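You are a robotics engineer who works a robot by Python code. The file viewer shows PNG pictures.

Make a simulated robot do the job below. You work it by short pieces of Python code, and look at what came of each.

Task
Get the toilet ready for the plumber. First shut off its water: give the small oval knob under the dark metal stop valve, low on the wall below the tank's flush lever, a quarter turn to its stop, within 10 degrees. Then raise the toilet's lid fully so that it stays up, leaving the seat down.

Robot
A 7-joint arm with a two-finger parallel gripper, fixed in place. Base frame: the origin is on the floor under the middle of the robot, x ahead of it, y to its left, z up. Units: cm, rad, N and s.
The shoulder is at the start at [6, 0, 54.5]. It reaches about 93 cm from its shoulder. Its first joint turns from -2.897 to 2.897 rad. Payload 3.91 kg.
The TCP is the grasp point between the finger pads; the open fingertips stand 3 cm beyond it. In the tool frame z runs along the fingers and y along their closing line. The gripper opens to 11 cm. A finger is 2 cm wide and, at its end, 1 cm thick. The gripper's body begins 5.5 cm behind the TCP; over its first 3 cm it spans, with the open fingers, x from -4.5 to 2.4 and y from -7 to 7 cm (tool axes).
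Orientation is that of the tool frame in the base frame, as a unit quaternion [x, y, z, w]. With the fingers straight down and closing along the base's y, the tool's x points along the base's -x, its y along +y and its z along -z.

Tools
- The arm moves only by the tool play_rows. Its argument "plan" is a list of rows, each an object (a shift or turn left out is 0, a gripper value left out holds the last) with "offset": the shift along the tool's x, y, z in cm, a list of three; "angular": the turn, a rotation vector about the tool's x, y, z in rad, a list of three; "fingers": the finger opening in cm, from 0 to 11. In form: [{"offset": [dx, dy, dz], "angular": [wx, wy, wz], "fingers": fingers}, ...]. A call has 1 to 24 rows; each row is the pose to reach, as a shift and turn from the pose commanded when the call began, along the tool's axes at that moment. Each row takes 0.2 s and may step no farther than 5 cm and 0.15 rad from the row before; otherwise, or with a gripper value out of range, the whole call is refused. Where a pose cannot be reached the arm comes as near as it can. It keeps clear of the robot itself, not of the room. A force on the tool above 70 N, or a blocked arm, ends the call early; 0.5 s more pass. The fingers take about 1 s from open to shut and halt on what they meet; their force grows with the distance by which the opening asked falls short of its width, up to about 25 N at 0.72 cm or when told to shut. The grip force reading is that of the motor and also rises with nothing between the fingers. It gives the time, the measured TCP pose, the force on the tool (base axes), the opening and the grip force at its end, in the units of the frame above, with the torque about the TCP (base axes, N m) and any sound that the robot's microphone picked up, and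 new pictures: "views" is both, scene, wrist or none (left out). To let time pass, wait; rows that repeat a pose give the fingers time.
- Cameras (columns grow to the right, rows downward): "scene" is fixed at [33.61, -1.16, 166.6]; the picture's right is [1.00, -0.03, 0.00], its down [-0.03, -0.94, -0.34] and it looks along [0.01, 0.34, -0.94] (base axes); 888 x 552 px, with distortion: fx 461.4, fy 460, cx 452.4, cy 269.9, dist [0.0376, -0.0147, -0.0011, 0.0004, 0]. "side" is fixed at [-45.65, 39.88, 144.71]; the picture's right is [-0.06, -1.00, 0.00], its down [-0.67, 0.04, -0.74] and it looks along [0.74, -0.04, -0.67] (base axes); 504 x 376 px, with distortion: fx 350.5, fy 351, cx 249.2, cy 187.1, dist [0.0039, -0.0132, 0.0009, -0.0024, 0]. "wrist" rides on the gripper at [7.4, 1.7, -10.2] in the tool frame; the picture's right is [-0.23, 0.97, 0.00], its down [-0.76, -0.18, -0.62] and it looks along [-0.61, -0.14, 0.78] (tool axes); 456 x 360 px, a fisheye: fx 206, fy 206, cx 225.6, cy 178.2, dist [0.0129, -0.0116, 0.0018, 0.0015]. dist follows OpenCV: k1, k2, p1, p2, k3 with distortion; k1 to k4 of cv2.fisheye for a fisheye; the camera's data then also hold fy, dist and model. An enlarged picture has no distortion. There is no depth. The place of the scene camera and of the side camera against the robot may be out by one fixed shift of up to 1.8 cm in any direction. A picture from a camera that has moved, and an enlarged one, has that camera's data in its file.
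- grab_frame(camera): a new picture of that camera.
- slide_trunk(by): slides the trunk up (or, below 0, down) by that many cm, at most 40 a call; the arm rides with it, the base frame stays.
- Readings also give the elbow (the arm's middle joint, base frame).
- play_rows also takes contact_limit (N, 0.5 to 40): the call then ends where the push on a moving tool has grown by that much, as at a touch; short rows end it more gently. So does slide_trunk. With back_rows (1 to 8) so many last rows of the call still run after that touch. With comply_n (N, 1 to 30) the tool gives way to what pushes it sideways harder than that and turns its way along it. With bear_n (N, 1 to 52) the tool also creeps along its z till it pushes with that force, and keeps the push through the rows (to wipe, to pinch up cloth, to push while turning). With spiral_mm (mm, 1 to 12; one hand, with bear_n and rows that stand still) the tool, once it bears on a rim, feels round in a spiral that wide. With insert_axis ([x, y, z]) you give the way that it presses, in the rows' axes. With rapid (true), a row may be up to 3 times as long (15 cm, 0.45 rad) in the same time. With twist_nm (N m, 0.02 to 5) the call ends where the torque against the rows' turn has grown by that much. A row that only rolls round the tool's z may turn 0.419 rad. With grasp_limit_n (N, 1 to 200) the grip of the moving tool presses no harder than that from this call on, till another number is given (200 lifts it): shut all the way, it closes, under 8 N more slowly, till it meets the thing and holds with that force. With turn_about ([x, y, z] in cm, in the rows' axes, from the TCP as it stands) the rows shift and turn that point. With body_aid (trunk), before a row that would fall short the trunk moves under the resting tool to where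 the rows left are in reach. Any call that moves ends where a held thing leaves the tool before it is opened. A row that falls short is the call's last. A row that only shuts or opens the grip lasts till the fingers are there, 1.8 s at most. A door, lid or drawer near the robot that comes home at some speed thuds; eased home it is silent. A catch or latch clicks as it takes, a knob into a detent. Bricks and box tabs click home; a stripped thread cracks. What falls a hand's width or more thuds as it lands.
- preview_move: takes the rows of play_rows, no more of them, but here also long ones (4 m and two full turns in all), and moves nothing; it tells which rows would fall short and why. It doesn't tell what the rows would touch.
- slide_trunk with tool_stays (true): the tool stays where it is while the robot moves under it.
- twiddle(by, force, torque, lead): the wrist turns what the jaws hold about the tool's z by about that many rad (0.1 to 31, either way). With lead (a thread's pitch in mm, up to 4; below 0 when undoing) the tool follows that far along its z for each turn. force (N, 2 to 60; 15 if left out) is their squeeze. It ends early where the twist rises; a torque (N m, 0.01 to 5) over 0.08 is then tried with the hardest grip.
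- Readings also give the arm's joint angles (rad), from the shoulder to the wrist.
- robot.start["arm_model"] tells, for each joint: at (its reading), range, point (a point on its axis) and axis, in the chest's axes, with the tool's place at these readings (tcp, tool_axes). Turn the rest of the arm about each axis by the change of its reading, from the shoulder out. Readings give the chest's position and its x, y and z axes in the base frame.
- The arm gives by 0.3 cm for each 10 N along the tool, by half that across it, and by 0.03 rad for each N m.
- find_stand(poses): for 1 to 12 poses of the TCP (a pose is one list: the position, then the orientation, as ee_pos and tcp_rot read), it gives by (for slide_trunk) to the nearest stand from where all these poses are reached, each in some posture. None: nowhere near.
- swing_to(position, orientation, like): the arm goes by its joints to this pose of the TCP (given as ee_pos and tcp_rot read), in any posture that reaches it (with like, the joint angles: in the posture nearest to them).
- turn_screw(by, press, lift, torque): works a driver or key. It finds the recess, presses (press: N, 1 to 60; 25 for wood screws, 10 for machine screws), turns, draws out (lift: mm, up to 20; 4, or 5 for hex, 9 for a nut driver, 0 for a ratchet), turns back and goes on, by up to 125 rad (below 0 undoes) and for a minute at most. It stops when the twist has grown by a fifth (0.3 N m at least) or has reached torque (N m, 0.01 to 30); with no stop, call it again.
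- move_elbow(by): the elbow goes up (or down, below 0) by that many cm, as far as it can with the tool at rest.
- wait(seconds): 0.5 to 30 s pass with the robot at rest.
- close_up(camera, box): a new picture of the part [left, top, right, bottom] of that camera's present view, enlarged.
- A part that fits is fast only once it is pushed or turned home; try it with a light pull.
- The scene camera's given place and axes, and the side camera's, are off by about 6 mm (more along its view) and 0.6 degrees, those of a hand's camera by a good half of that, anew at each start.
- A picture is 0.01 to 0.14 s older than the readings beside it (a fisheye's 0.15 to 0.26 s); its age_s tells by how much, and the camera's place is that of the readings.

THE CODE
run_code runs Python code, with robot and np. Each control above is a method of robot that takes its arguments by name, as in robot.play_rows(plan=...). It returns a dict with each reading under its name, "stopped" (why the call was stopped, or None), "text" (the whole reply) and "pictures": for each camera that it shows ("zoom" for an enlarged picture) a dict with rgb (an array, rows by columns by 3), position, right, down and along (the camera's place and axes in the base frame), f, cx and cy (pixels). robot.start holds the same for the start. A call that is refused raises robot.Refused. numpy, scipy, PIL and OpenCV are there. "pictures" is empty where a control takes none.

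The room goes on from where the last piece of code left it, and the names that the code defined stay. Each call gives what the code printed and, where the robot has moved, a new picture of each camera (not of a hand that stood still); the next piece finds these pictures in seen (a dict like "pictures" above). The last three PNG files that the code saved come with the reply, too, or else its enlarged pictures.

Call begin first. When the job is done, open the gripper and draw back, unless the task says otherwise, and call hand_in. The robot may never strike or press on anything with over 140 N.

Request:
begin()

```text
The code runs in /workdir/runs/start0.
clock: 0.0
ee_pos: [44.78, -3.33, 83.08]
tcp_rot: [0.0, 1.0, -0.001, 0.0]
ft_force: [-0.3, 0.3, 0.6]
ft_torque: [0.02, 0.0, -0.03]
opening: 11.02
grip_force: 0.0
joint angles: [0.635, 0.077, 0.604, 1.262, -0.044, 1.815, -0.044]
elbow: [12.04, -1.73, 91.51]
trunk travel left (down, up): [-10.0, 9.0]
chest position: [0.06, 0.03, 54.53]
chest axes: [[1.0, 0.0, -0.0013], [0.0, 1.0, -0.0009], [0.0013, 0.0009, 1.0]]
at 0 s; pictures: scene, wrist, side
```

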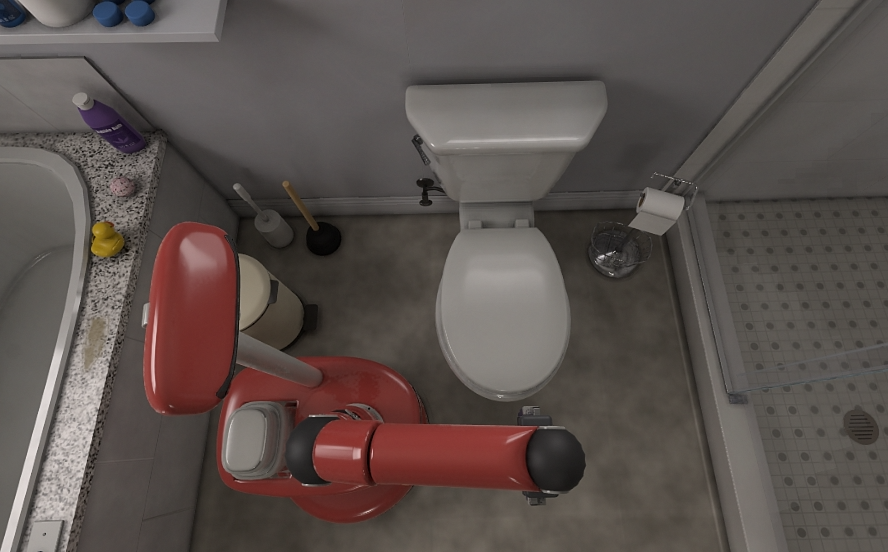

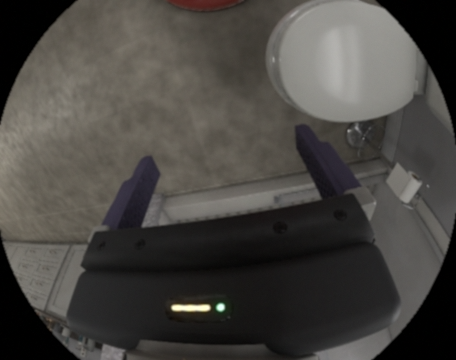

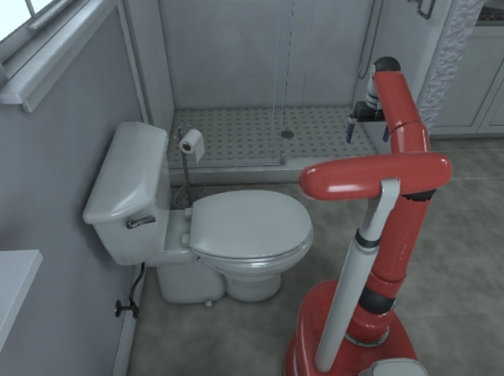

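```python
import json
print({k:(v if k!='pictures' else None) for k,v in robot.start.items()})
for c,p in robot.start['pictures'].items():
    print(c,{k:v for k,v in p.items() if k!='rgb'})
from PIL import Image
z1=robot.close_up(camera='scene',box=[385,125,485,225])
z2=robot.close_up(camera='side',box=[90,255,170,335])
z3=robot.close_up(camera='side',box=[150,160,330,320])
for i,z in enumerate([z1,z2,z3]):
    p=z['pictures']['zoom']
    print({k:v for k,v in p.items() if k!='rgb'}, p['rgb'].shape)
    Image.fromarray(p['rgb']).save(f'z{i}.png')
```

```text
{'stopped': None, 'text': 'clock: 0.0\nee_pos: [44.78, -3.33, 83.08]\ntcp_rot: [0.0, 1.0, -0.001, 0.0]\nft_force: [-0.3, 0.3, 0.6]\nft_torque: [0.02, 0.0, -0.03]\nopening: 11.02\ngrip_force: 0.0\njoint angles: [0.635, 0.077, 0.604, 1.262, -0.044, 1.815, -0.044]\nelbow: [12.04, -1.73, 91.51]\ntrunk travel left (down, up): [-10.0, 9.0]\nchest position: [0.06, 0.03, 54.53]\nchest axes: [[1.0, 0.0, -0.0013], [0.0, 1.0, -0.0009], [0.0013, 0.0009, 1.0]]', 'clock': 0.0, 'ee_pos': [44.78, -3.33, 83.08], 'tcp_rot': [0.0, 1.0, -0.001, 0.0], 'ft_force': [-0.3, 0.3, 0.6], 'ft_torque': [0.02, 0.0, -0.03], 'opening': 11.02, 'grip_force': 0.0, 'joint angles': [0.635, 0.077, 0.604, 1.262, -0.044, 1.815, -0.044], 'elbow': [12.04, -1.73, 91.51], 'trunk travel left (down, up)': [-10.0, 9.0], 'chest position': [0.06, 0.03, 54.53], 'chest axes': [[1.0, 0.0, -0.0013], [0.0, 1.0, -0.0009], [0.0013, 0.0009, 1.0]], 'pictures': None, 'arm_model': {'at': [0.63513, 0.07697, 0.60336, 1.26152, -0.04451, 1.81549, -0.04363], 'range': [[-2.86234, 2.86234], [-1.46608, 2.05949], [-2.56563, 2.56563], [0.03491, 2.56563], [-2.86234, 2.86234], [-2.00713, 2.00713], [-3.00197, 3.00197]], 'point': [[5.95, -0.03, -16.72], [5.93, -0.05, 0.03], [6.61, -0.57,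 11.23], [11.99, -1.9, 37.12], [21.77, -2.51, 43.51], [44.53, -3.52, 49.25], [44.55, -3.51, 42.25]], 'axis': [[0.0013, 0.0009, -1.0], [0.5933, 0.805, 0.0015], [0.0606, -0.0465, 0.9971], [0.0331, 0.9985, 0.0446], [0.9687, -0.043, 0.2444], [0.044, 0.999, 0.0015], [0.0023, 0.0014, -1.0]], 'slides': [False, False, False, False, False, False, False], 'tcp': [44.58, -3.5, 28.75], 'tool_axes': [[-1.0, 0.0004, -0.0023], [0.0004, 1.0, 0.0014], [0.0023, 0.0014, -1.0]]}}
scene {'position': array([ 33.61,  -1.16, 166.6 ]), 'right': array([ 0.9996, -0.0271,  0.    ]), 'down': array([-0.0255, -0.9384, -0.3445]), 'along': array([ 0.0094,  0.3444, -0.9388]), 'f': 461.4, 'cx': 452.4, 'cy': 269.9, 'fy': 460.0, 'dist': array([ 0.0376, -0.0147, -0.0011,  0.0004,  0.    ]), 'model': 'radial', 'age_s': 0.046}
wrist {'position': array([37.43, -1.59, 93.35]), 'right': array([ 0.2287,  0.9736, -0.0019]), 'down': array([ 0.7617, -0.1777,  0.6232]), 'along': array([ 0.6064, -0.144 , -0.782 ]), 'f': 206.0, 'cx': 225.6, 'cy': 178.2, 'fy': 206.0, 'dist': array([ 0.0129, -0.0116,  0.0018,  0.0015]), 'model': 'fisheye', 'age_s': 0.214}
side {'position': array([-45.65,  39.88, 144.71]), 'right': array([-0.055 , -0.9985,  0.    ]), 'down': array([-0.671 ,  0.037 , -0.7405]), 'along': array([ 0.7394, -0.0407, -0.6721]), 'f': 350.5, 'cx': 249.2, 'cy': 187.1, 'fy': 351.0, 'dist': array([ 0.0039, -0.0132,  0.0009, -0.0024,  0.    ]), 'model': 'radial', 'age_s': 0.046}
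{'position': array([ 33.61,  -1.16, 166.6 ]), 'right': array([ 0.9996, -0.0271,  0.    ]), 'down': array([-0.0255, -0.9384, -0.3445]), 'along': array([ 0.0094,  0.3444, -0.9388]), 'f': 2542.5, 'cx': 539.6, 'cy': 797.0, 'age_s': 0.046} (549, 888, 3)
{'position': array([-45.65,  39.88, 144.71]), 'right': array([-0.055 , -0.9985,  0.    ]), 'down': array([-0.671 ,  0.037 , -0.7405]), 'along': array([ 0.7394, -0.0407, -0.6721]), 'f': 1654.4, 'cx': 812.2, 'cy': -319.0, 'age_s': 0.046} (376, 504, 3)
{'position': array([-45.65,  39.88, 144.71]), 'right': array([-0.055 , -0.9985,  0.    ]), 'down': array([-0.671 ,  0.037 , -0.7405]), 'along': array([ 0.7394, -0.0407, -0.6721]), 'f': 825.9, 'cx': 273.1, 'cy': 63.7, 'age_s': 0.046} (376, 504, 3)
at 0 s; pictures: z0.png, z1.png, z2.png
```

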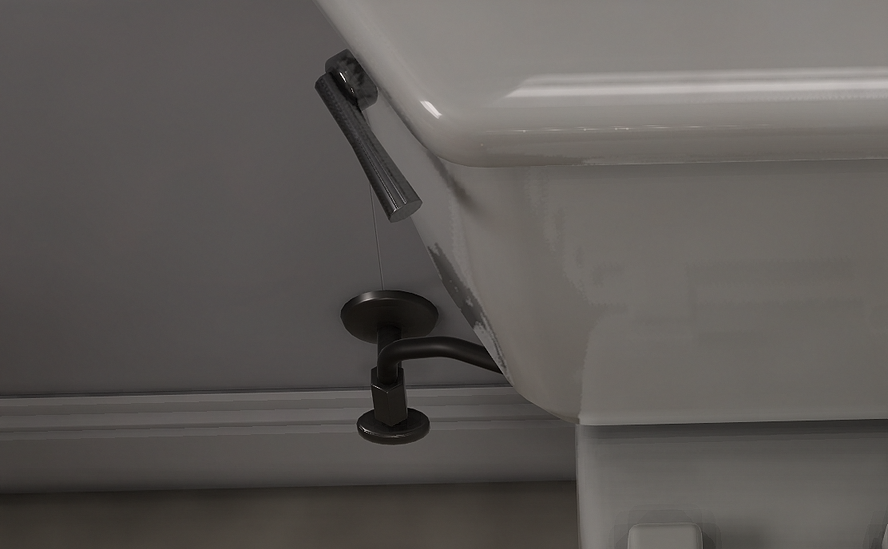

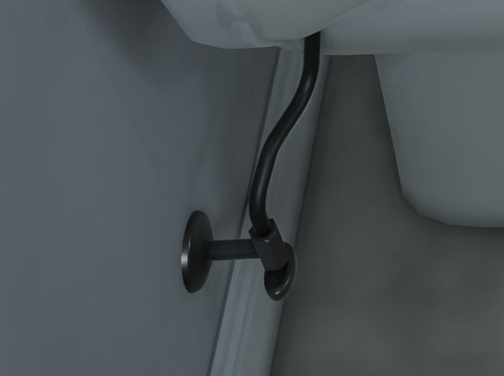

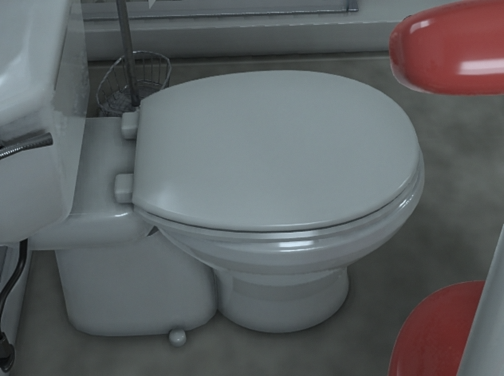

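```python
import cv2
from scipy.spatial.transform import Rotation as Rot
np.set_printoptions(precision=3,suppress=True,linewidth=160)
def ray(p,u,v):
    fx=p['f'];fy=p.get('fy',fx)
    K=np.array([[fx,0,p['cx']],[0,fy,p['cy']],[0,0,1.]])
    pt=np.array([[[u,v]]],float)
    if p.get('model')=='fisheye':
        x=(u-p['cx'])/fx;y=(v-p['cy'])/fy
        td=np.hypot(x,y);k=p['dist'];t=td
        for _ in range(30):
            t=td/(1+k[0]*t**2+k[1]*t**4+k[2]*t**6+k[3]*t**8)
        s=np.sin(t)/max(td,1e-9)
        d=np.array([x*s,y*s,np.cos(t)])
    elif 'dist' in p and p['dist'] is not None:
        x,y=cv2.undistortPoints(pt,K,np.array(p['dist']))[0,0];d=np.array([x,y,1])
    else:
        d=np.array([(u-p['cx'])/fx,(v-p['cy'])/fy,1])
    w=d[0]*p['right']+d[1]*p['down']+d[2]*p['along']
    return np.array(p['position'],float),w/np.linalg.norm(w)
def proj(p,X):
    X=np.atleast_2d(np.array(X,float))-p['position']
    c=np.stack([X@p['right'],X@p['down'],X@p['along']],1)
    fx=p['f'];fy=p.get('fy',fx)
    if p.get('model')=='fisheye':
        r=np.hypot(c[:,0],c[:,1]);t=np.arctan2(r,c[:,2]);k=p['dist']
        td=t*(1+k[0]*t**2+k[1]*t**4+k[2]*t**6+k[3]*t**8)
        return np.stack([p['cx']+fx*td*c[:,0]/r,p['cy']+fy*td*c[:,1]/r],1)
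    K=np.array([[fx,0,p['cx']],[0,fy,p['cy']],[0,0,1.]])
    d=np.array(p['dist']) if p.get('dist') is not None else np.zeros(5)
    return cv2.projectPoints(c,np.zeros(3),np.zeros(3),K,d)[0][:,0]
def tri(*rs):
    A=np.zeros((3,3));b=np.zeros(3)
    for o,d in rs:
        M=np.eye(3)-np.outer(d,d);A+=M;b+=M@o
    X=np.linalg.solve(A,b)
    return X,[round(float(np.linalg.norm(np.cross(X-o,d))),2) for o,d in rs]
def onplane(r,ax,val):
    o,d=r;return o+d*(val-o[ax])/d[ax]
P1=z1['pictures']['zoom'];P2=z2['pictures']['zoom'];P3=z3['pictures']['zoom']
S=robot.start['pictures']['scene'];D=robot.start['pictures']['side']
print('knob',tri(ray(P1,393,425),ray(P2,281,270)))
print('flange',tri(ray(P1,390,315),ray(P2,196,251)))
print('valve top',tri(ray(P1,387,374),ray(P2,263,230)))
print('lever tip',tri(ray(P1,405,210),ray(D,155,219)))
print('lid front',tri(ray(S,505,391),ray(P3,418,160)))
print('hinge L',tri(ray(S,475,224),ray(P3,124,182)))
print('hinge R',tri(ray(S,521,223),ray(P3,130,120)))
print('floor wall',onplane(ray(S,380,214),2,0),onplane(ray(S,600,209),2,0))
print('plunger',onplane(ray(S,323,240),2,3),'brush',onplane(ray(S,280,237),2,0),'bin',onplane(ray(S,310,318),2,2))
for nm,a in [('knobL',(357,425)),('knobR',(430,423))]:
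    print(nm,onplane(ray(P1,*a),2,21))
```

```text
knob (array([25.959, 80.585, 15.712]), [0.31, 0.31])
flange (array([25.998, 86.716, 19.418]), [0.36, 0.36])
valve top (array([25.917, 80.655, 22.289]), [0.36, 0.36])
lever tip (array([29.102, 64.905, 65.221]), [0.26, 0.26])
lid front (array([48.027, 10.206, 36.125]), [0.72, 0.72])
hinge L (array([42.018, 59.497, 40.457]), [0.23, 0.23])
hinge R (array([55.924, 59.49 , 40.469]), [0.17, 0.17])
floor wall [ 6.842 84.731  0.   ] [95.321 84.483  0.   ]
plunger [-14.319  72.511   3.   ] brush [-32.077  75.571   0.   ] bin [-17.181  41.872   2.   ]
knobL [23.996 78.105 21.   ]
knobR [28.702 78.123 21.   ]
at 0 s; pictures: none, as the robot has not moved
```

```python
AM=robot.start['arm_model']
q0=np.array(AM['at']);AX=np.array(AM['axis']);AX/=np.linalg.norm(AX,axis=1)[:,None];PT=np.array(AM['point']);RNG=np.array(AM['range'])
T0=np.array(AM['tcp']);R0=np.array(AM['tool_axes']).T
def fk(q,chest=np.array([0.06,0.03,54.53])):
    R=np.eye(3);t=np.zeros(3);pts=[]
    for i in range(7):
        pts.append(R@PT[i]+t+chest)
        Ri=Rot.from_rotvec(AX[i]*(q[i]-q0[i])).as_matrix()
        t=t+R@(PT[i]-Ri@PT[i]);R=R@Ri
    return R@T0+t+chest,R@R0,np.array(pts)
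print(fk(q0))
for nm,px,z in [('bowl left',(436,312),38),('bowl right',(571,312),38),('bowl front',(505,401),38),('lid front',(505,391),42),('lid left',(441,310),42),('lid right',(567,310),42),
  ('tank lid FL',(432,150),76),('tank lid FR',(585,149),76),('tank lid BL',(408,88),78),('base edge',(428,420),20),('base edge2',(340,356),20)]:
    print(nm,onplane(ray(S,*px),2,z))
for nm,px,z in [('ped back',(70,328),0),('ped front',(210,320),0)]:
    print(nm,onplane(ray(P3,*px),2,z))
print('tank lid FL',tri(ray(S,432,148),ray(D,152,205)))
print('tank lid BL',tri(ray(S,408,90),ray(D,84,215)))
print('tank lid FR',tri(ray(S,586,145),ray(D,167,132)))
def Rtool(az,pitch,roll=0):
    # az: azimuth of tool z (deg), pitch: degrees downward; tool x up
    a=np.radians(az);p=np.radians(pitch)
    z=np.array([np.cos(a)*np.cos(p),np.sin(a)*np.cos(p),-np.sin(p)])
    x=np.array([np.cos(a)*np.sin(p),np.sin(a)*np.sin(p),np.cos(p)])
    y=np.cross(z,x)
    return np.stack([x,y,z],1)@Rot.from_rotvec([0,0,np.radians(roll)]).as_matrix()
def pose(p,R): return [float(v) for v in p]+[float(v) for v in Rot.from_matrix(R).as_quat()]
K=np.array([26,80.6,15.7])
for pitch in (10,25):
  for az in (30,40,50,70,90,105,115,125):
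    R=Rtool(az,pitch)
    r=robot.find_stand(poses=[pose(K-1.5*R[:,2],R)])
    print(pitch,az,r['text'][:150].replace('\n',' | '))
```

```text
(array([44.64, -3.47, 83.28]), array([[-1.   ,  0.   ,  0.002],
       [ 0.   ,  1.   ,  0.001],
       [-0.002,  0.001, -1.   ]]), array([[  6.01,   0.  ,  37.81],
       [  5.99,  -0.02,  54.56],
       [  6.67,  -0.54,  65.76],
       [ 12.05,  -1.87,  91.65],
       [ 21.83,  -2.48,  98.04],
       [ 44.59,  -3.49, 103.78],
       [ 44.61,  -3.48,  96.78]]))
bowl left [29.838 33.23  38.   ]
bowl right [68.506 32.204 38.   ]
bowl front [47.967  8.087 38.   ]
lid front [47.693 10.317 42.   ]
lid left [31.357 32.698 42.   ]
lid right [66.381 31.768 42.   ]
tank lid FL [30.616 61.711 76.   ]
tank lid FR [65.792 60.92  76.   ]
tank lid BL [25.206 77.734 78.   ]
base edge [26.407  4.486 20.   ]
base edge2 [-1.205 24.522 20.   ]
ped back [40.022 74.373  0.   ]
ped front [40.251 47.432  0.   ]
tank lid FL (array([30.271, 65.36 , 70.459]), [0.66, 0.66])
tank lid BL (array([24.701, 82.352, 72.379]), [0.18, 0.18])
tank lid FR (array([67.652, 64.816, 71.473]), [0.28, 0.28])
10 30 by: None
10 40 by: None
10 50 by: None
10 70 by: -10.0
10 90 by: -10.0
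10 105 by: None
10 115 by: None
10 125 by: None
25 30 by: None
25 40 by: None
25 50 by: -10.0
25 70 by: -10.0
25 90 by: -10.0
25 105 by: None
25 115 by: None
25 125 by: None
at 0 s; pictures: scene, wrist, side
```

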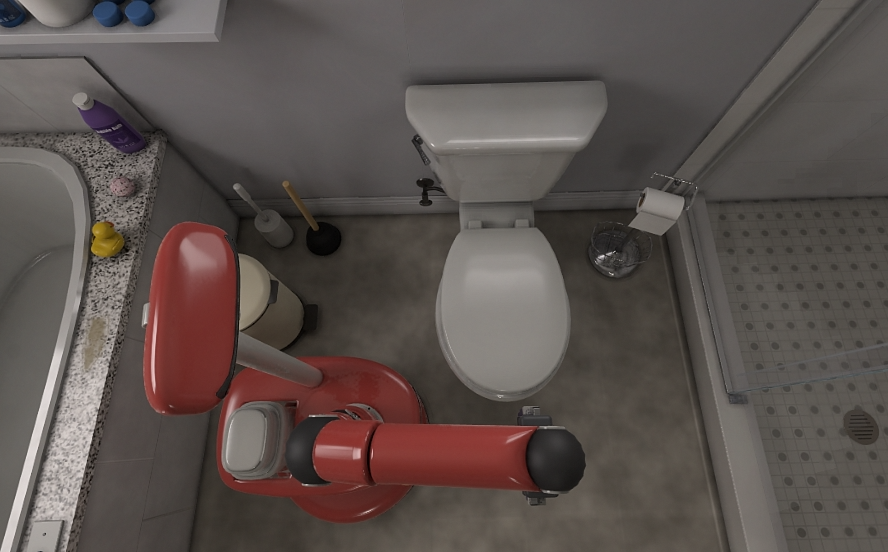

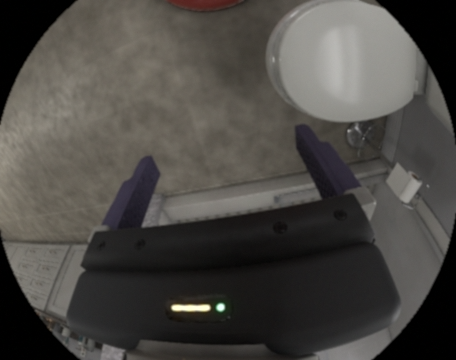

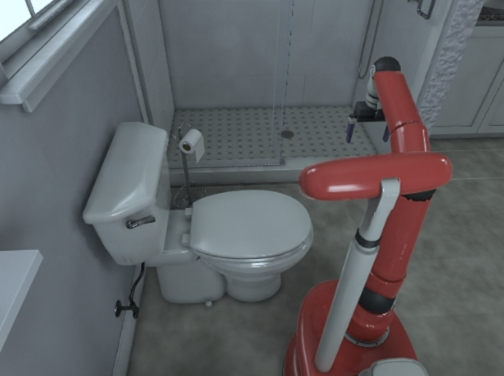

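```python
print('head +y',tri(ray(S,195,226),ray(D,303,180)))
print('head -y',tri(ray(S,190,410),ray(D,450,170)))
print('pole foot',tri(ray(S,316,380),ray(D,325,366)))
from scipy.optimize import least_squares
def ik(p,R,qi,chest_z=44.53,w=0.02):
    ch=np.array([0.06,0.03,chest_z])
    def f(q):
        P,RR,_=fk(q,ch)
        return np.r_[P-p,20*Rot.from_matrix(RR@R.T).as_rotvec(),w*(q-qi)]
    s=least_squares(f,np.clip(qi,RNG[:,0]+1e-3,RNG[:,1]-1e-3),bounds=(RNG[:,0],RNG[:,1]))
    r=f(s.x)
    return s.x,np.linalg.norm(r[:3]),np.linalg.norm(r[3:6])/20,fk(s.x,ch)[2]
for pitch in (10,20,30):
  for az in (45,50,60,75,90,100,105):
    R=Rtool(az,pitch,180)
    q,e,er,pts=ik(K-1.5*R[:,2],R,np.array([-1.35,1.6,0,0.6,0,0.0,0]))
    print(pitch,az,q,round(e,2),round(er,3),'elbow',pts[3],'wrist',pts[5])
```

```text
head +y (array([ -2.267,  28.543, 106.433]), [0.02, 0.02])
head -y (array([  0.26 ,   2.667, 105.496]), [0.82, 0.82])
pole foot (array([-4.563, 15.109, 33.594]), [0.55, 0.55])
10 45 [-1.423  1.601  0.212  0.717  0.875 -0.907 -0.769] 0.0 0.0 elbow [10.678 37.011 39.743] wrist [10.672 65.288 19.518]
10 50 [-1.44   1.549  0.089  0.825  0.819 -0.84  -0.612] 0.0 0.0 elbow [10.557 37.223 41.627] wrist [12.065 64.01  19.518]
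10 60 [-1.458  1.493 -0.072  0.962  0.581 -0.752 -0.296] 0.0 0.0 elbow [10.478 37.338 43.732] wrist [15.159 61.841 19.518]
10 75 [-1.343  1.462 -0.015  1.037  0.042 -0.753 -0.009] 0.0 0.0 elbow [14.559 36.626 44.884] wrist [20.384 59.674 19.517]
10 90 [-1.21   1.485  0.07   0.981 -0.504 -0.75   0.248] 0.0 0.0 elbow [19.023 35.283 44.026] wrist [25.992 58.934 19.518]
10 100 [-1.212  1.533 -0.052  0.862 -0.775 -0.818  0.548] 0.0 0.0 elbow [19.347 35.088 42.232] wrist [29.756 59.262 19.518]
10 105 [-1.229  1.577 -0.165  0.768 -0.849 -0.881  0.706] 0.0 0.0 elbow [19.111 35.035 40.629] wrist [31.602 59.671 19.519]
20 45 [-1.392  1.526  0.26   0.771  1.036 -0.795 -0.93 ] 0.0 0.0 elbow [11.711 37.127 42.6  ] wrist [11.373 65.99  23.223]
20 50 [-1.423  1.475  0.106  0.867  0.993 -0.689 -0.771] 0.0 0.0 elbow [11.129 37.263 44.425] wrist [12.702 64.77  23.223]
20 60 [-1.514  1.43  -0.199  0.992  0.726 -0.509 -0.306] 0.0 0.0 elbow [ 8.869 37.472 46.159] wrist [15.655 62.7   23.222]
20 75 [-1.346  1.393 -0.024  1.063  0.045 -0.534 -0.004] 0.0 0.0 elbow [14.424 36.541 47.502] wrist [20.641 60.632 23.222]
20 90 [-1.152  1.423  0.198  1.01  -0.624 -0.506  0.233] 0.0 0.0 elbow [20.58  34.622 46.439] wrist [25.992 59.926 23.222]
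20 100 [-1.217  1.459 -0.044  0.901 -0.956 -0.647  0.695] 0.0 0.0 elbow [19.17  35.229 45.01 ] wrist [29.584 60.239 23.223]
20 105 [-1.256  1.503 -0.203  0.816 -1.015 -0.754  0.87 ] 0.0 0.0 elbow [18.357 35.508 43.444] wrist [31.345 60.629 23.223]
30 45 [-1.802  1.671 -1.085  0.75   0.197  0.298  1.211] 0.0 0.0 elbow [ 0.77  36.849 39.087] wrist [12.524 67.131 26.7  ]
30 50 [-1.817  1.646 -1.06   0.841  0.375  0.165  0.964] 0.0 0.0 elbow [ 0.156 36.872 39.926] wrist [13.749 66.008 26.699]
30 60 [-1.705  1.485 -0.684  0.96   0.592 -0.102  0.277] 0.0 0.0 elbow [ 3.358 37.523 44.873] wrist [16.467 64.103 26.698]
30 75 [-1.351  1.352 -0.035  1.027  0.042 -0.283  0.007] 0.0 0.0 elbow [14.276 36.421 49.017] wrist [21.06  62.197 26.698]
30 90 [-1.008  1.443  0.553  0.978 -0.563 -0.157 -0.151] 0.0 0.0 elbow [24.319 32.809 46.192] wrist [25.991 61.546 26.698]
30 100 [-0.843  1.626  1.022  0.873 -0.442  0.11  -0.84 ] 0.0 0.0 elbow [28.373 29.971 40.574] wrist [29.297 61.834 26.699]
30 105 [-0.843  1.664  1.086  0.793 -0.275  0.239 -1.114] 0.0 0.0 elbow [28.174 29.933 39.364] wrist [30.919 62.193 26.699]
at 0 s; pictures: none, as the robot has not moved
```

```python
last=robot.start
def cur():
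    return np.array(last['ee_pos'],float),Rot.from_quat(last['tcp_rot']).as_matrix()
def show(r):
    P=np.array(r['ee_pos']);R=Rot.from_quat(r['tcp_rot']).as_matrix();z=R[:,2]
    print('t',r['clock'],'P',P,'az %.1f pitch %.1f'%(np.degrees(np.arctan2(z[1],z[0])),np.degrees(-np.arcsin(z[2]))),'y',R[:,1],'F',r['ft_force'],'T',r['ft_torque'],'open',r['opening'],'gf',r['grip_force'],'\n   q',r.get('joint angles'),'elbow',r.get('elbow'),'stop',r['stopped'],'trunk',r.get('trunk travel left (down, up)'))
    for l in r['text'].split('\n'):
        if not l.startswith(('clock','ee_pos','tcp_rot','ft_','opening','grip_force','joint ang','elbow','trunk trav','chest')): print('   >>',l)
def do(name,**k):
    global last
    r=getattr(robot,name)(**k)
    if 'ee_pos' in r: last=r;show(r)
    return r
def rows_for(poses,fingers=None):
    P0,Rc=cur();rows=[]
    for P,R in poses:
        row={'offset':[float(v) for v in Rc.T@(P-P0)],'angular':[float(v) for v in Rot.from_matrix(Rc.T@R).as_rotvec()]}
        if fingers is not None: row['fingers']=float(fingers)
        rows.append(row)
    return rows
def interp(P0,Ra,P,R,step=3,astep=0.1):
    rv=Rot.from_matrix(Ra.T@R).as_rotvec()
    n=max(1,int(np.ceil(max(np.linalg.norm(P-P0)/step,np.linalg.norm(rv)/astep))))
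    return [(P0+(P-P0)*i/n,Ra@Rot.from_rotvec(rv*i/n).as_matrix()) for i in range(1,n+1)]
def move(P,R=None,step=3,astep=0.1,fingers=None,preview=False,**k):
    P0,Rc=cur();P=np.array(P,float)
    if R is None:R=Rc
    ps=interp(P0,Rc,P,R,step,astep)
    if preview:
        r=robot.preview_move(plan=rows_for(ps[:24],fingers));print(r['text']);return r
    while ps:
        r=do('play_rows',plan=rows_for(ps[:24],fingers),**k);ps=ps[24:]
        if r['stopped']:break
    return r
do('slide_trunk',by=-10)
move([44,22,66],Rtool(30,85,180),preview=True)
move([44,22,66],Rtool(30,85,180))
```

```text
t 1.8 P [44.88 -3.46 73.19] az -90.0 pitch 89.8 y [ 0.     1.    -0.004] F [1.1, 0.4, 0.1] T [0.0, 0.03, 0.01] open 11.02 gf 0.1 
   q [0.637, 0.079, 0.609, 1.258, -0.047, 1.817, -0.042] elbow [12.09, -1.87, 81.49] stop None trunk [0.0, 19.0]
every row is in reach
t 4.2 P [44.01 22.16 65.98] az 31.4 pitch 84.7 y [-0.499  0.867  0.002] F [0.1, -0.2, 0.1] T [0.0, 0.02, 0.0] open 11.02 gf 0.1 
   q [0.223, 0.147, 0.866, 1.428, -0.117, 1.525, 0.112] elbow [14.15, 1.07, 81.08] stop None trunk [0.0, 19.0]
   >> joints allow a turn about the tool's z of: [2.967, -3.84]
at 4 s; pictures: scene, wrist, side
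```

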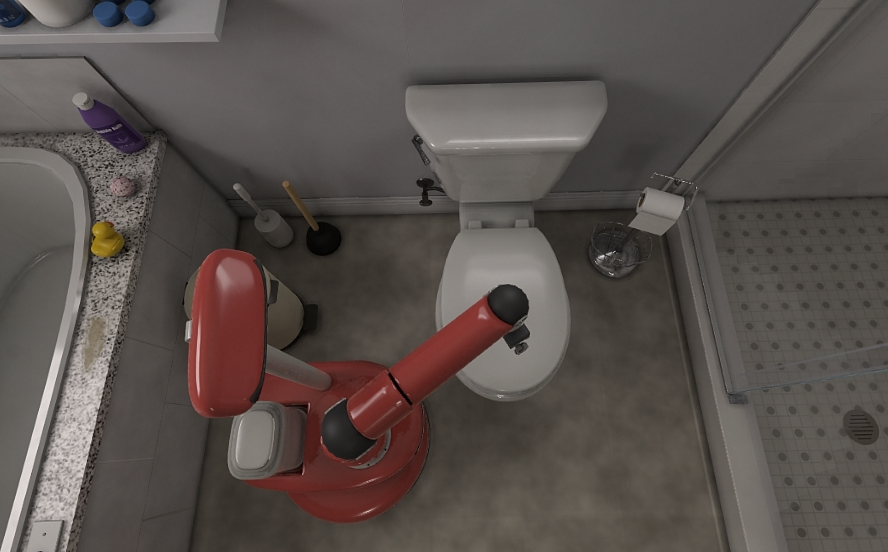

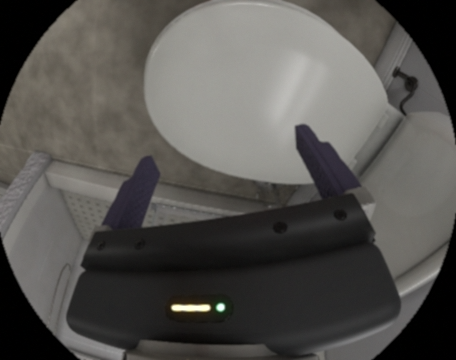

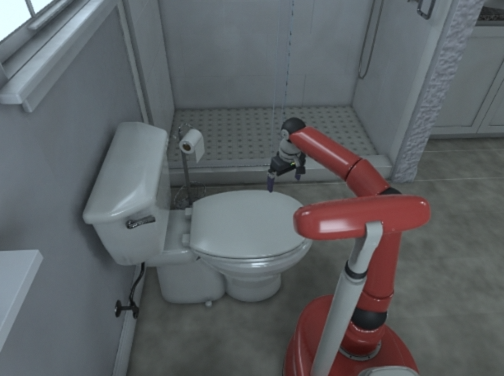

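```python
W0=seen['wrist']
move([26,48,58],Rtool(68,70,180),preview=True)
move([26,48,58],Rtool(68,70,180))
move([15,57,46],Rtool(80,58,180),preview=True)
r=move([15,57,46],Rtool(80,58,180))
```

```text
every row is in reach
t 7.6 P [25.92 47.83 58.15] az 67.7 pitch 69.9 y [-0.926  0.376 -0.001] F [-1.0, -0.2, 0.5] T [0.0, -0.02, 0.0] open 11.02 gf 0.0 
   q [-0.298, 0.298, 1.096, 1.606, -0.361, 1.061, 0.267] elbow [17.12, 6.88, 79.69] stop None trunk [0.0, 19.0]
   >> joints allow a turn about the tool's z of: [2.967, -3.84]
every row is in reach
t 9.5 P [15.04 57.16 46.17] az 80.1 pitch 58.3 y [-0.985  0.174  0.001] F [0.0, -0.2, 0.6] T [0.04, 0.01, -0.01] open 11.02 gf 0.1 
   q [-0.719, 0.457, 0.904, 1.806, -0.757, 0.578, 0.62] elbow [18.17, 14.51, 77.06] stop None trunk [0.0, 19.0]
   >> joints allow a turn about the tool's z of: [3.316, -3.84]
at 10 s; pictures: scene, wrist, side
```

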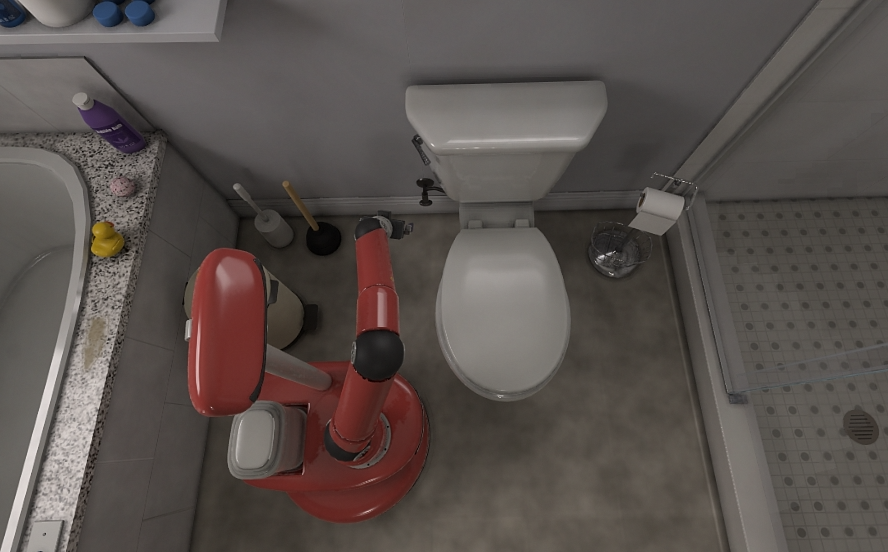

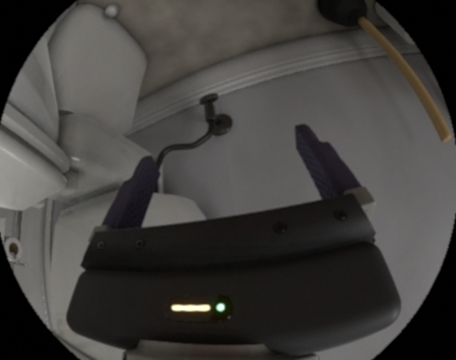

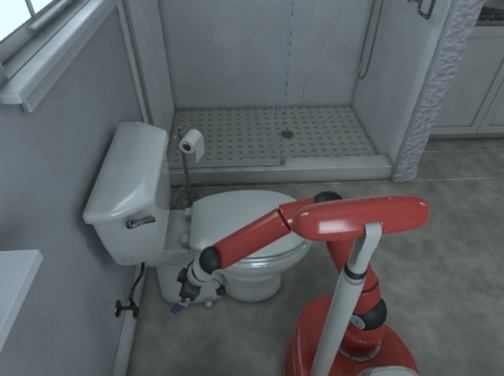

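```python
W1=seen['wrist']
move([16,63,30],Rtool(75,38,180),preview=True)
r=move([16,63,30],Rtool(75,38,180),step=2,astep=0.05)
W2=robot.grab_frame(camera='wrist')['pictures']['wrist']
move([19,69,19.5],Rtool(65,18,180),preview=True)
```

```text
every row is in reach
t 11.8 P [15.57 62.74 29.96] az 75.3 pitch 38.0 y [-0.967  0.254  0.001] F [-0.5, -0.1, -0.2] T [-0.02, -0.01, 0.01] open 11.02 gf 0.1 
   q [-0.986, 0.794, 0.606, 1.93, -2.475, 0.578, 2.288] elbow [20.14, 25.17, 68.63] stop None trunk [0.0, 19.0]
   >> joints allow a turn about the tool's z of: [2.094, -5.934]
every row is in reach
at 12 s; pictures: scene, wrist, side
```

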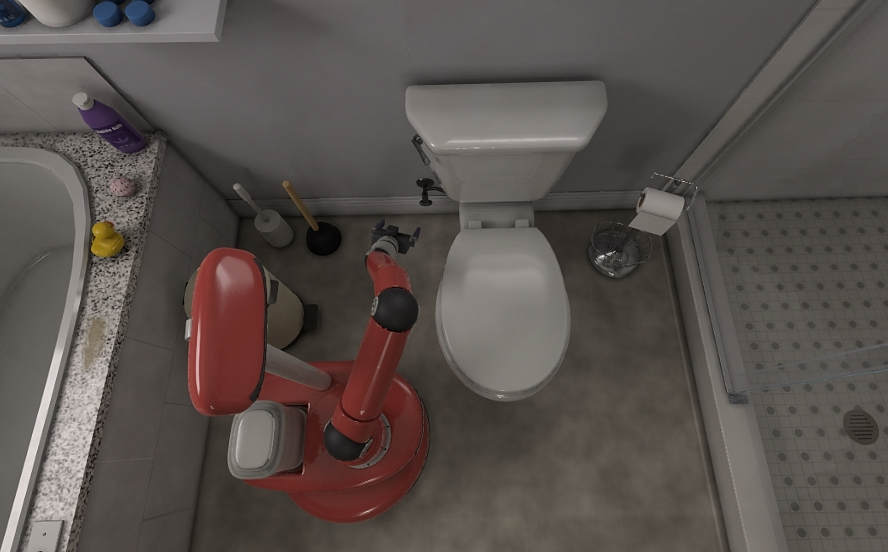

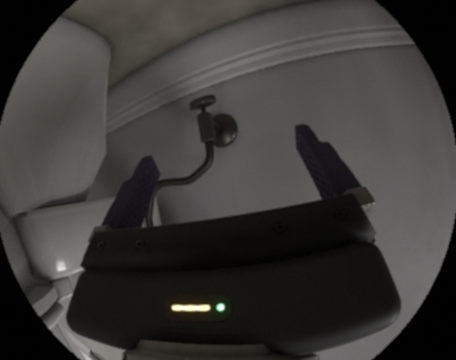

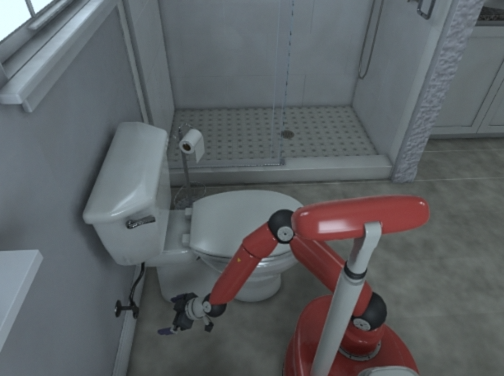

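```python
qn=np.array(last['joint angles']);ch=np.array(last['chest position']);print(ch,fk(qn,ch)[0],last['ee_pos'])
Pt=np.array([16,64,27.]);Rt=Rtool(72,32,180)
qt,e,er,pts=ik(Pt,Rt,np.array([-1.4,0.9,0.0,1.8,0,-0.6,0]));print(qt,e,er,pts[3],pts[5])
for s in np.linspace(0,1,7):
    P,R,pts=fk(qn+(qt-qn)*s,ch);print(round(s,2),P,R[:,2],R[:,0],pts[3],pts[5])
```

```text
[ 0.02  0.09 44.44] [15.585 62.723 30.285] [15.57, 62.74, 29.96]
[-1.549  0.814 -0.095  1.898  0.285 -0.576 -0.06 ] 5.769869478296374e-06 8.830218027646976e-07 [ 6.975 29.757 67.554] [10.619 47.467 37.861]
0.0 [15.585 62.723 30.285] [ 0.202  0.767 -0.609] [-0.155 -0.589 -0.793] [20.058 25.307 68.528] [11.43  47.005 42.771]
0.17 [14.118 58.553 24.368] [ 0.147  0.559 -0.816] [-0.166 -0.799 -0.577] [18.075 26.554 68.267] [11.108 47.098 41.1  ]
0.33 [11.165 56.035 21.265] [ 0.013  0.434 -0.901] [-0.183 -0.885 -0.428] [15.989 27.61  68.037] [10.888 47.15  39.738]
0.5 [ 8.53  56.288 20.47 ] [-0.109  0.444 -0.89 ] [-0.207 -0.885 -0.416] [13.816 28.471 67.84 ] [10.751 47.195 38.709]
0.67 [ 8.007 58.909 21.373] [-0.13   0.568 -0.813] [-0.242 -0.813 -0.53 ] [11.571 29.128 67.678] [10.675 47.261 38.03 ]
0.83 [10.588 62.225 23.59 ] [-0.002  0.725 -0.689] [-0.247 -0.668 -0.702] [ 9.272 29.578 67.553] [10.629 47.368 37.715]
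1.0 [15.96 64.06 26.91] [ 0.262  0.807 -0.53 ] [-0.164 -0.504 -0.848] [ 6.935 29.817 67.464] [10.579 47.527 37.771]
at 12 s; pictures: none, as the robot has not moved
```

```python
r=do('swing_to',position=[float(v) for v in Pt],orientation=pose(Pt,Rt)[3:],like=[float(v) for v in qt])
W3=robot.grab_frame(camera='wrist')['pictures']['wrist']
def zoom_at(cam,pic,X,half,name=None):
    u,v=proj(pic,X)[0]
    H,Wd=pic['rgb'].shape[:2]
    hw=half*Wd/H
    box=[int(max(0,u-hw)),int(max(0,v-half)),int(min(Wd,u+hw)),int(min(H,v+half))]
    z=robot.close_up(camera=cam,box=box)['pictures']['zoom']
    if name: Image.fromarray(z['rgb']).save(name)
    return z
Z3=zoom_at('wrist',W3,K+[0,0,2],35,'a.png')
move([20,70,19.5],Rtool(65,18,180),preview=True)
r=move([20,70,19.5],Rtool(65,18,180),step=2,astep=0.05)
W4=robot.grab_frame(camera='wrist')['pictures']['wrist']
Z4=zoom_at('wrist',W4,K+[0,0,2],45,'b.png')
print(proj(Z3,K),proj(Z4,K))
```

```text
t 16.0 P [15.94 63.96 26.94] az 72.0 pitch 32.3 y [-0.95   0.311  0.003] F [0.1, 0.5, -0.7] T [-0.04, 0.0, -0.02] open 11.02 gf 0.0 
   q [-1.546, 0.801, -0.091, 1.908, 0.288, -0.576, -0.063] elbow [7.38, 29.48, 67.73] stop None trunk [0.0, 19.0]
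every row is in reach
t 17.5 P [20.02 69.91 19.66] az 65.2 pitch 17.7 y [-0.909  0.417 -0.005] F [-0.8, -0.3, 0.0] T [0.0, 0.01, 0.01] open 11.02 gf 0.0 
   q [-1.552, 1.148, -0.126, 1.602, 0.414, -0.859, -0.056] elbow [7.44, 35.68, 56.35] stop None trunk [0.0, 19.0]
   >> joints allow a turn about the tool's z of: [4.712, -1.047]
[[228.688 188.672]] [[219.216 182.041]]
at 18 s; pictures: scene, wrist, side, a.png, b.png
```

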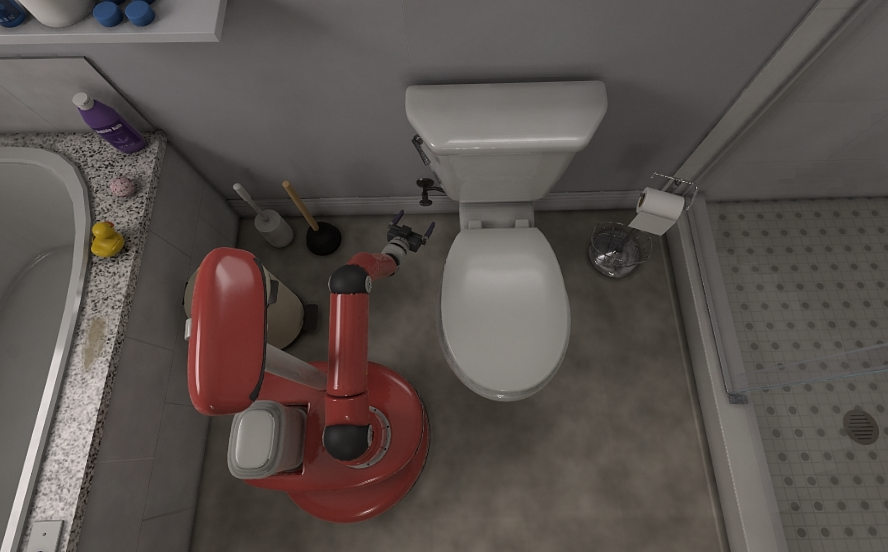

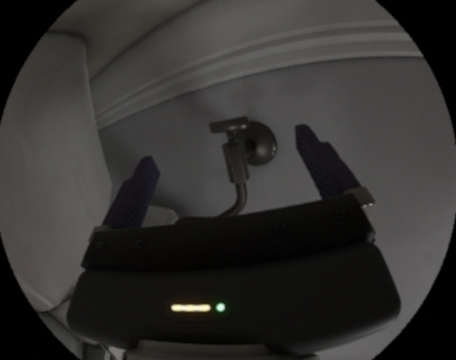

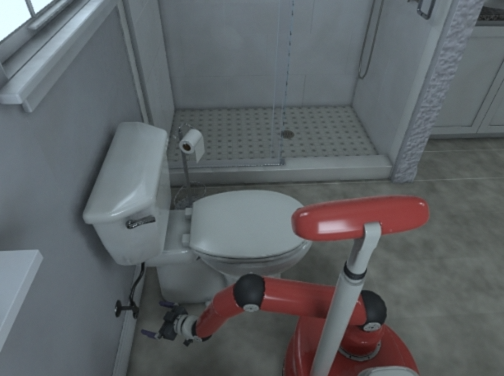

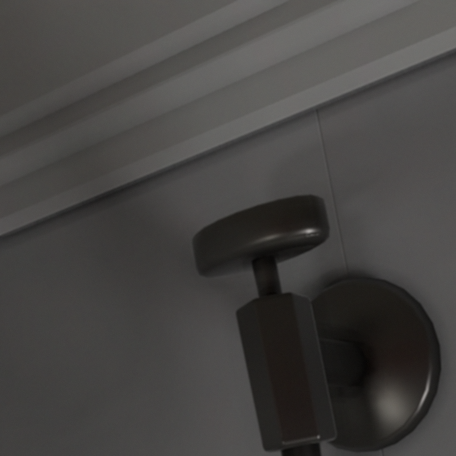

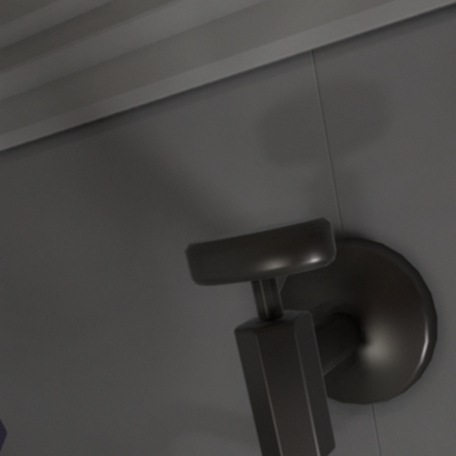

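```python
print(tri(ray(Z3,261,236),ray(Z4,261,251)))
print(tri(ray(Z3,261,236),ray(Z4,261,251),ray(P1,393.5,427),ray(P2,281,271)))
move([25.5,71.5,17],Rtool(90,15,180),preview=True)
r=move([25.5,71.5,17],Rtool(90,15,180),step=2,astep=0.05)
W5=robot.grab_frame(camera='wrist')['pictures']['wrist']
Z5=zoom_at('wrist',W5,K+[0,0,1],45,'a.png')
print(proj(Z5,K))
```

```text
(array([24.565, 79.586, 17.821]), [0.07, 0.07])
(array([25.173, 79.962, 17.569]), [0.3, 0.53, 1.01, 0.49])
every row is in reach
t 19.9 P [25.58 71.43 16.86] az 89.8 pitch 15.1 y [-1.     0.004  0.003] F [-0.9, -1.0, -0.6] T [0.0, 0.01, 0.02] open 11.02 gf 0.1 
   q [-1.276, 1.269, -0.099, 1.429, -0.422, -0.932, 0.278] elbow [17.18, 34.94, 51.98] stop None trunk [0.0, 19.0]
   >> joints allow a turn about the tool's z of: [5.061, -2.967]
[[221.073 204.796]]
at 20 s; pictures: scene, wrist, side, a.png
```

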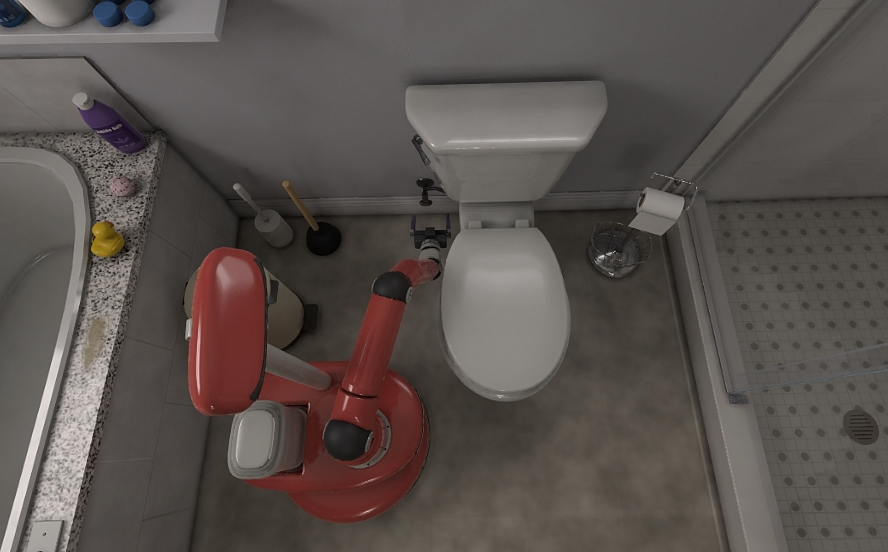

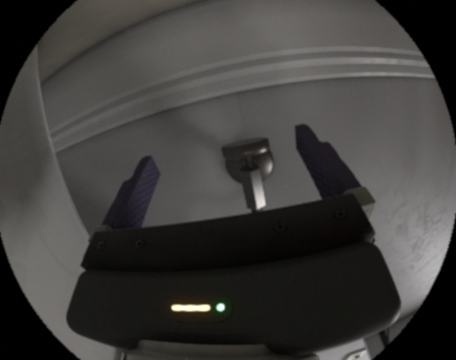

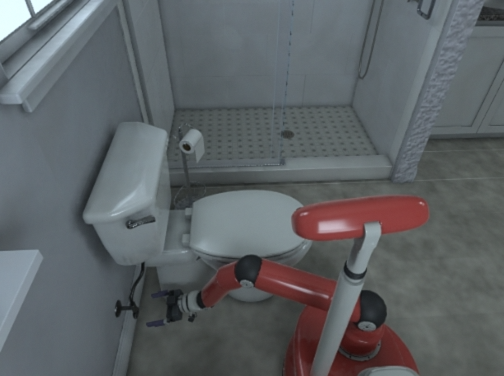

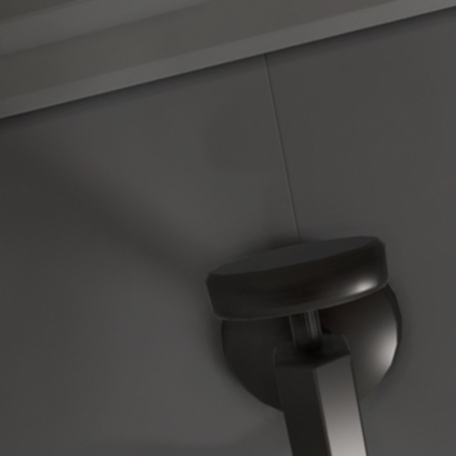

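```python
Kc,e=tri(ray(Z3,261,236),ray(Z4,261,251),ray(Z5,298,278));print(Kc,e)
print('L end',tri(ray(Z3,195,257),ray(Z4,188,264),ray(Z5,209,295)))
print('R end',tri(ray(Z3,327,215),ray(Z4,334,239),ray(Z5,387,260)))
print('body bottom',tri(ray(Z3,272,298),ray(Z4,272,320),ray(Z5,310,345)))
print('wall seam/baseboard top',tri(ray(Z3,317,108),ray(Z4,312,50),ray(Z5,265,54)))
def overlay(pic,C,ang,a=2.4,b=1.2,h=1.2,name='o.png',gain=1.8,scale=2):
    im=np.clip(pic['rgb'].astype(float)*gain,0,255).astype(np.uint8)
    im=cv2.resize(im,None,fx=scale,fy=scale,interpolation=cv2.INTER_CUBIC)
    t=np.linspace(0,2*np.pi,40);c,s=np.cos(np.radians(ang)),np.sin(np.radians(ang))
    for dz in(-h/2,h/2):
        X=np.stack([C[0]+a*np.cos(t)*c-b*np.sin(t)*s,C[1]+a*np.cos(t)*s+b*np.sin(t)*c,C[2]+dz+0*t],1)
        for u,v in proj(pic,X): cv2.circle(im,(int((u+.5)*scale),int((v+.5)*scale)),1,(0,255,0),-1)
    if name: Image.fromarray(im).save(name)
    return im
ims=[overlay(z,Kc,0,name=None,scale=1) for z in (Z3,Z4,Z5)]
Image.fromarray(np.hstack(ims)).save('o.png')
```

```text
[24.392 79.339 17.826] [0.13, 0.05, 0.08]
L end (array([26.81 , 79.149, 17.797]), [0.13, 0.02, 0.14])
R end (array([22.073, 79.374, 17.849]), [0.15, 0.06, 0.1])
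body bottom (array([24.421, 79.263, 19.778]), [0.11, 0.06, 0.12])
wall seam/baseboard top (array([24.202, 85.142, 12.378]), [0.1, 0.02, 0.11])
at 20 s; pictures: o.png
```

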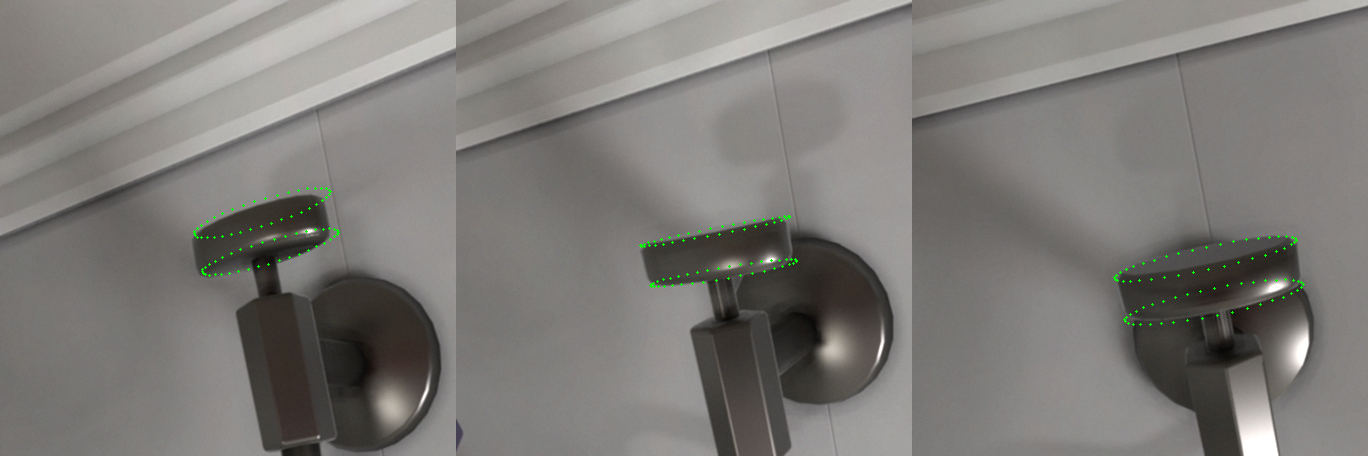

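```python
P0,Rc=cur()
ims=[]
for sgn in (-1,1):
    z=zoom_at('wrist',W5,P0+Rc@np.array([0,5.5*sgn,1.5]),40)
    im=np.clip(z['rgb']*2.0,0,255).astype(np.uint8).copy()
    for x in(-1,1):
        for y in (5.5,6.5):
            for zz in (3,0):
                u,v=proj(z,P0+Rc@np.array([x,y*sgn,zz]))[0];cv2.circle(im,(int(u),int(v)),2,(0,255,0) if y==5.5 else (255,0,0),-1)
    ims.append(im)
Image.fromarray(np.hstack(ims)).save('o.png')
for pitch in (12,):
  for az in (30,35,40,45,60,75,90,95,100):
    R=Rtool(az,pitch,180)
    q,e,er,pts=ik(Kc-1.0*R[:,2],R,np.array([-1.5,1.4,-0.1,1.1,0,-0.8,0]))
    print(pitch,az,q,round(e,2),round(er,3),'elbow',pts[3],'wrist',pts[5])
```

```text
12 30 [-1.488  1.777  0.616  0.275  0.924 -1.093 -1.196] 0.0 0.0 elbow [ 6.777 36.061 33.882] wrist [ 6.174 68.833 22.296]
12 35 [-1.426  1.622  0.425  0.619  0.961 -1.074 -0.993] 0.0 0.0 elbow [ 9.8   37.042 39.236] wrist [ 7.158 67.286 22.295]
12 40 [-1.419  1.545  0.31   0.775  0.945 -1.006 -0.866] 0.0 0.0 elbow [10.512 37.254 41.968] wrist [ 8.275 65.829 22.294]
12 45 [-1.428  1.488  0.204  0.886  0.903 -0.93  -0.74 ] 0.0 0.0 elbow [10.569 37.332 43.991] wrist [ 9.514 64.475 22.294]
12 60 [-1.479  1.398 -0.068  1.088  0.597 -0.751 -0.297] 0.0 0.0 elbow [ 9.681 37.335 47.291] wrist [13.869 61.13  22.293]
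12 75 [-1.408  1.372 -0.093  1.16   0.087 -0.744  0.044] 0.0 0.0 elbow [12.416 36.876 48.282] wrist [18.941 59.026 22.293]
12 90 [-1.317  1.388 -0.094  1.118 -0.408 -0.785  0.334] 0.0 0.0 elbow [15.758 36.191 47.691] wrist [24.385 58.308 22.294]
12 95 [-1.309  1.406 -0.136  1.079 -0.548 -0.818  0.457] 0.0 0.0 elbow [16.195 36.121 47.04 ] wrist [26.218 58.387 22.294]
12 100 [-1.313  1.433 -0.204  1.025 -0.66  -0.869  0.586] 0.0 0.0 elbow [16.313 36.141 46.075] wrist [28.038 58.626 22.294]
at 20 s; pictures: o.png
```

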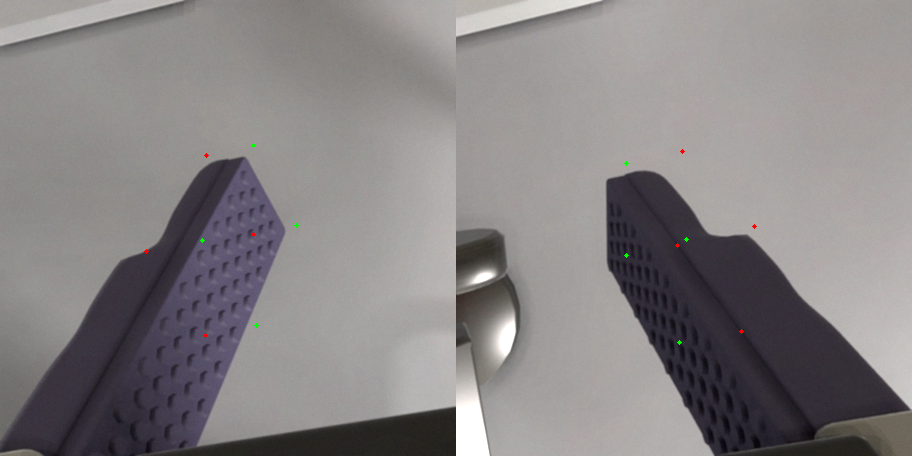

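```python
Kn=np.array([24.25,79.35,17.7])
R42=Rtool(42,12,180)
move(Kn-7*R42[:,2],R42,preview=True,fingers=5.5)
r=move(Kn-7*R42[:,2],R42,step=1.5,astep=0.06,fingers=5.5)
W6=robot.grab_frame(camera='wrist')['pictures']['wrist']
Z6=zoom_at('wrist',W6,Kn,50)
overlay(Z6,Kn,0,a=2.35,name='o.png',scale=1.5);
```

```text
every row is in reach
t 23.2 P [19.11 75.   19.22] az 42.0 pitch 12.0 y [-0.67   0.743 -0.001] F [0.0, -0.1, 1.5] T [0.04, -0.02, 0.0] open 5.48 gf 0.0 
   q [-1.634, 1.353, -0.065, 1.133, 1.145, -0.955, -0.567] elbow [3.87, 36.99, 48.61] stop None trunk [0.0, 19.0]
   >> joints allow a turn about the tool's z of: [4.538, -2.443]
at 23 s; pictures: scene, wrist, side, o.png
```

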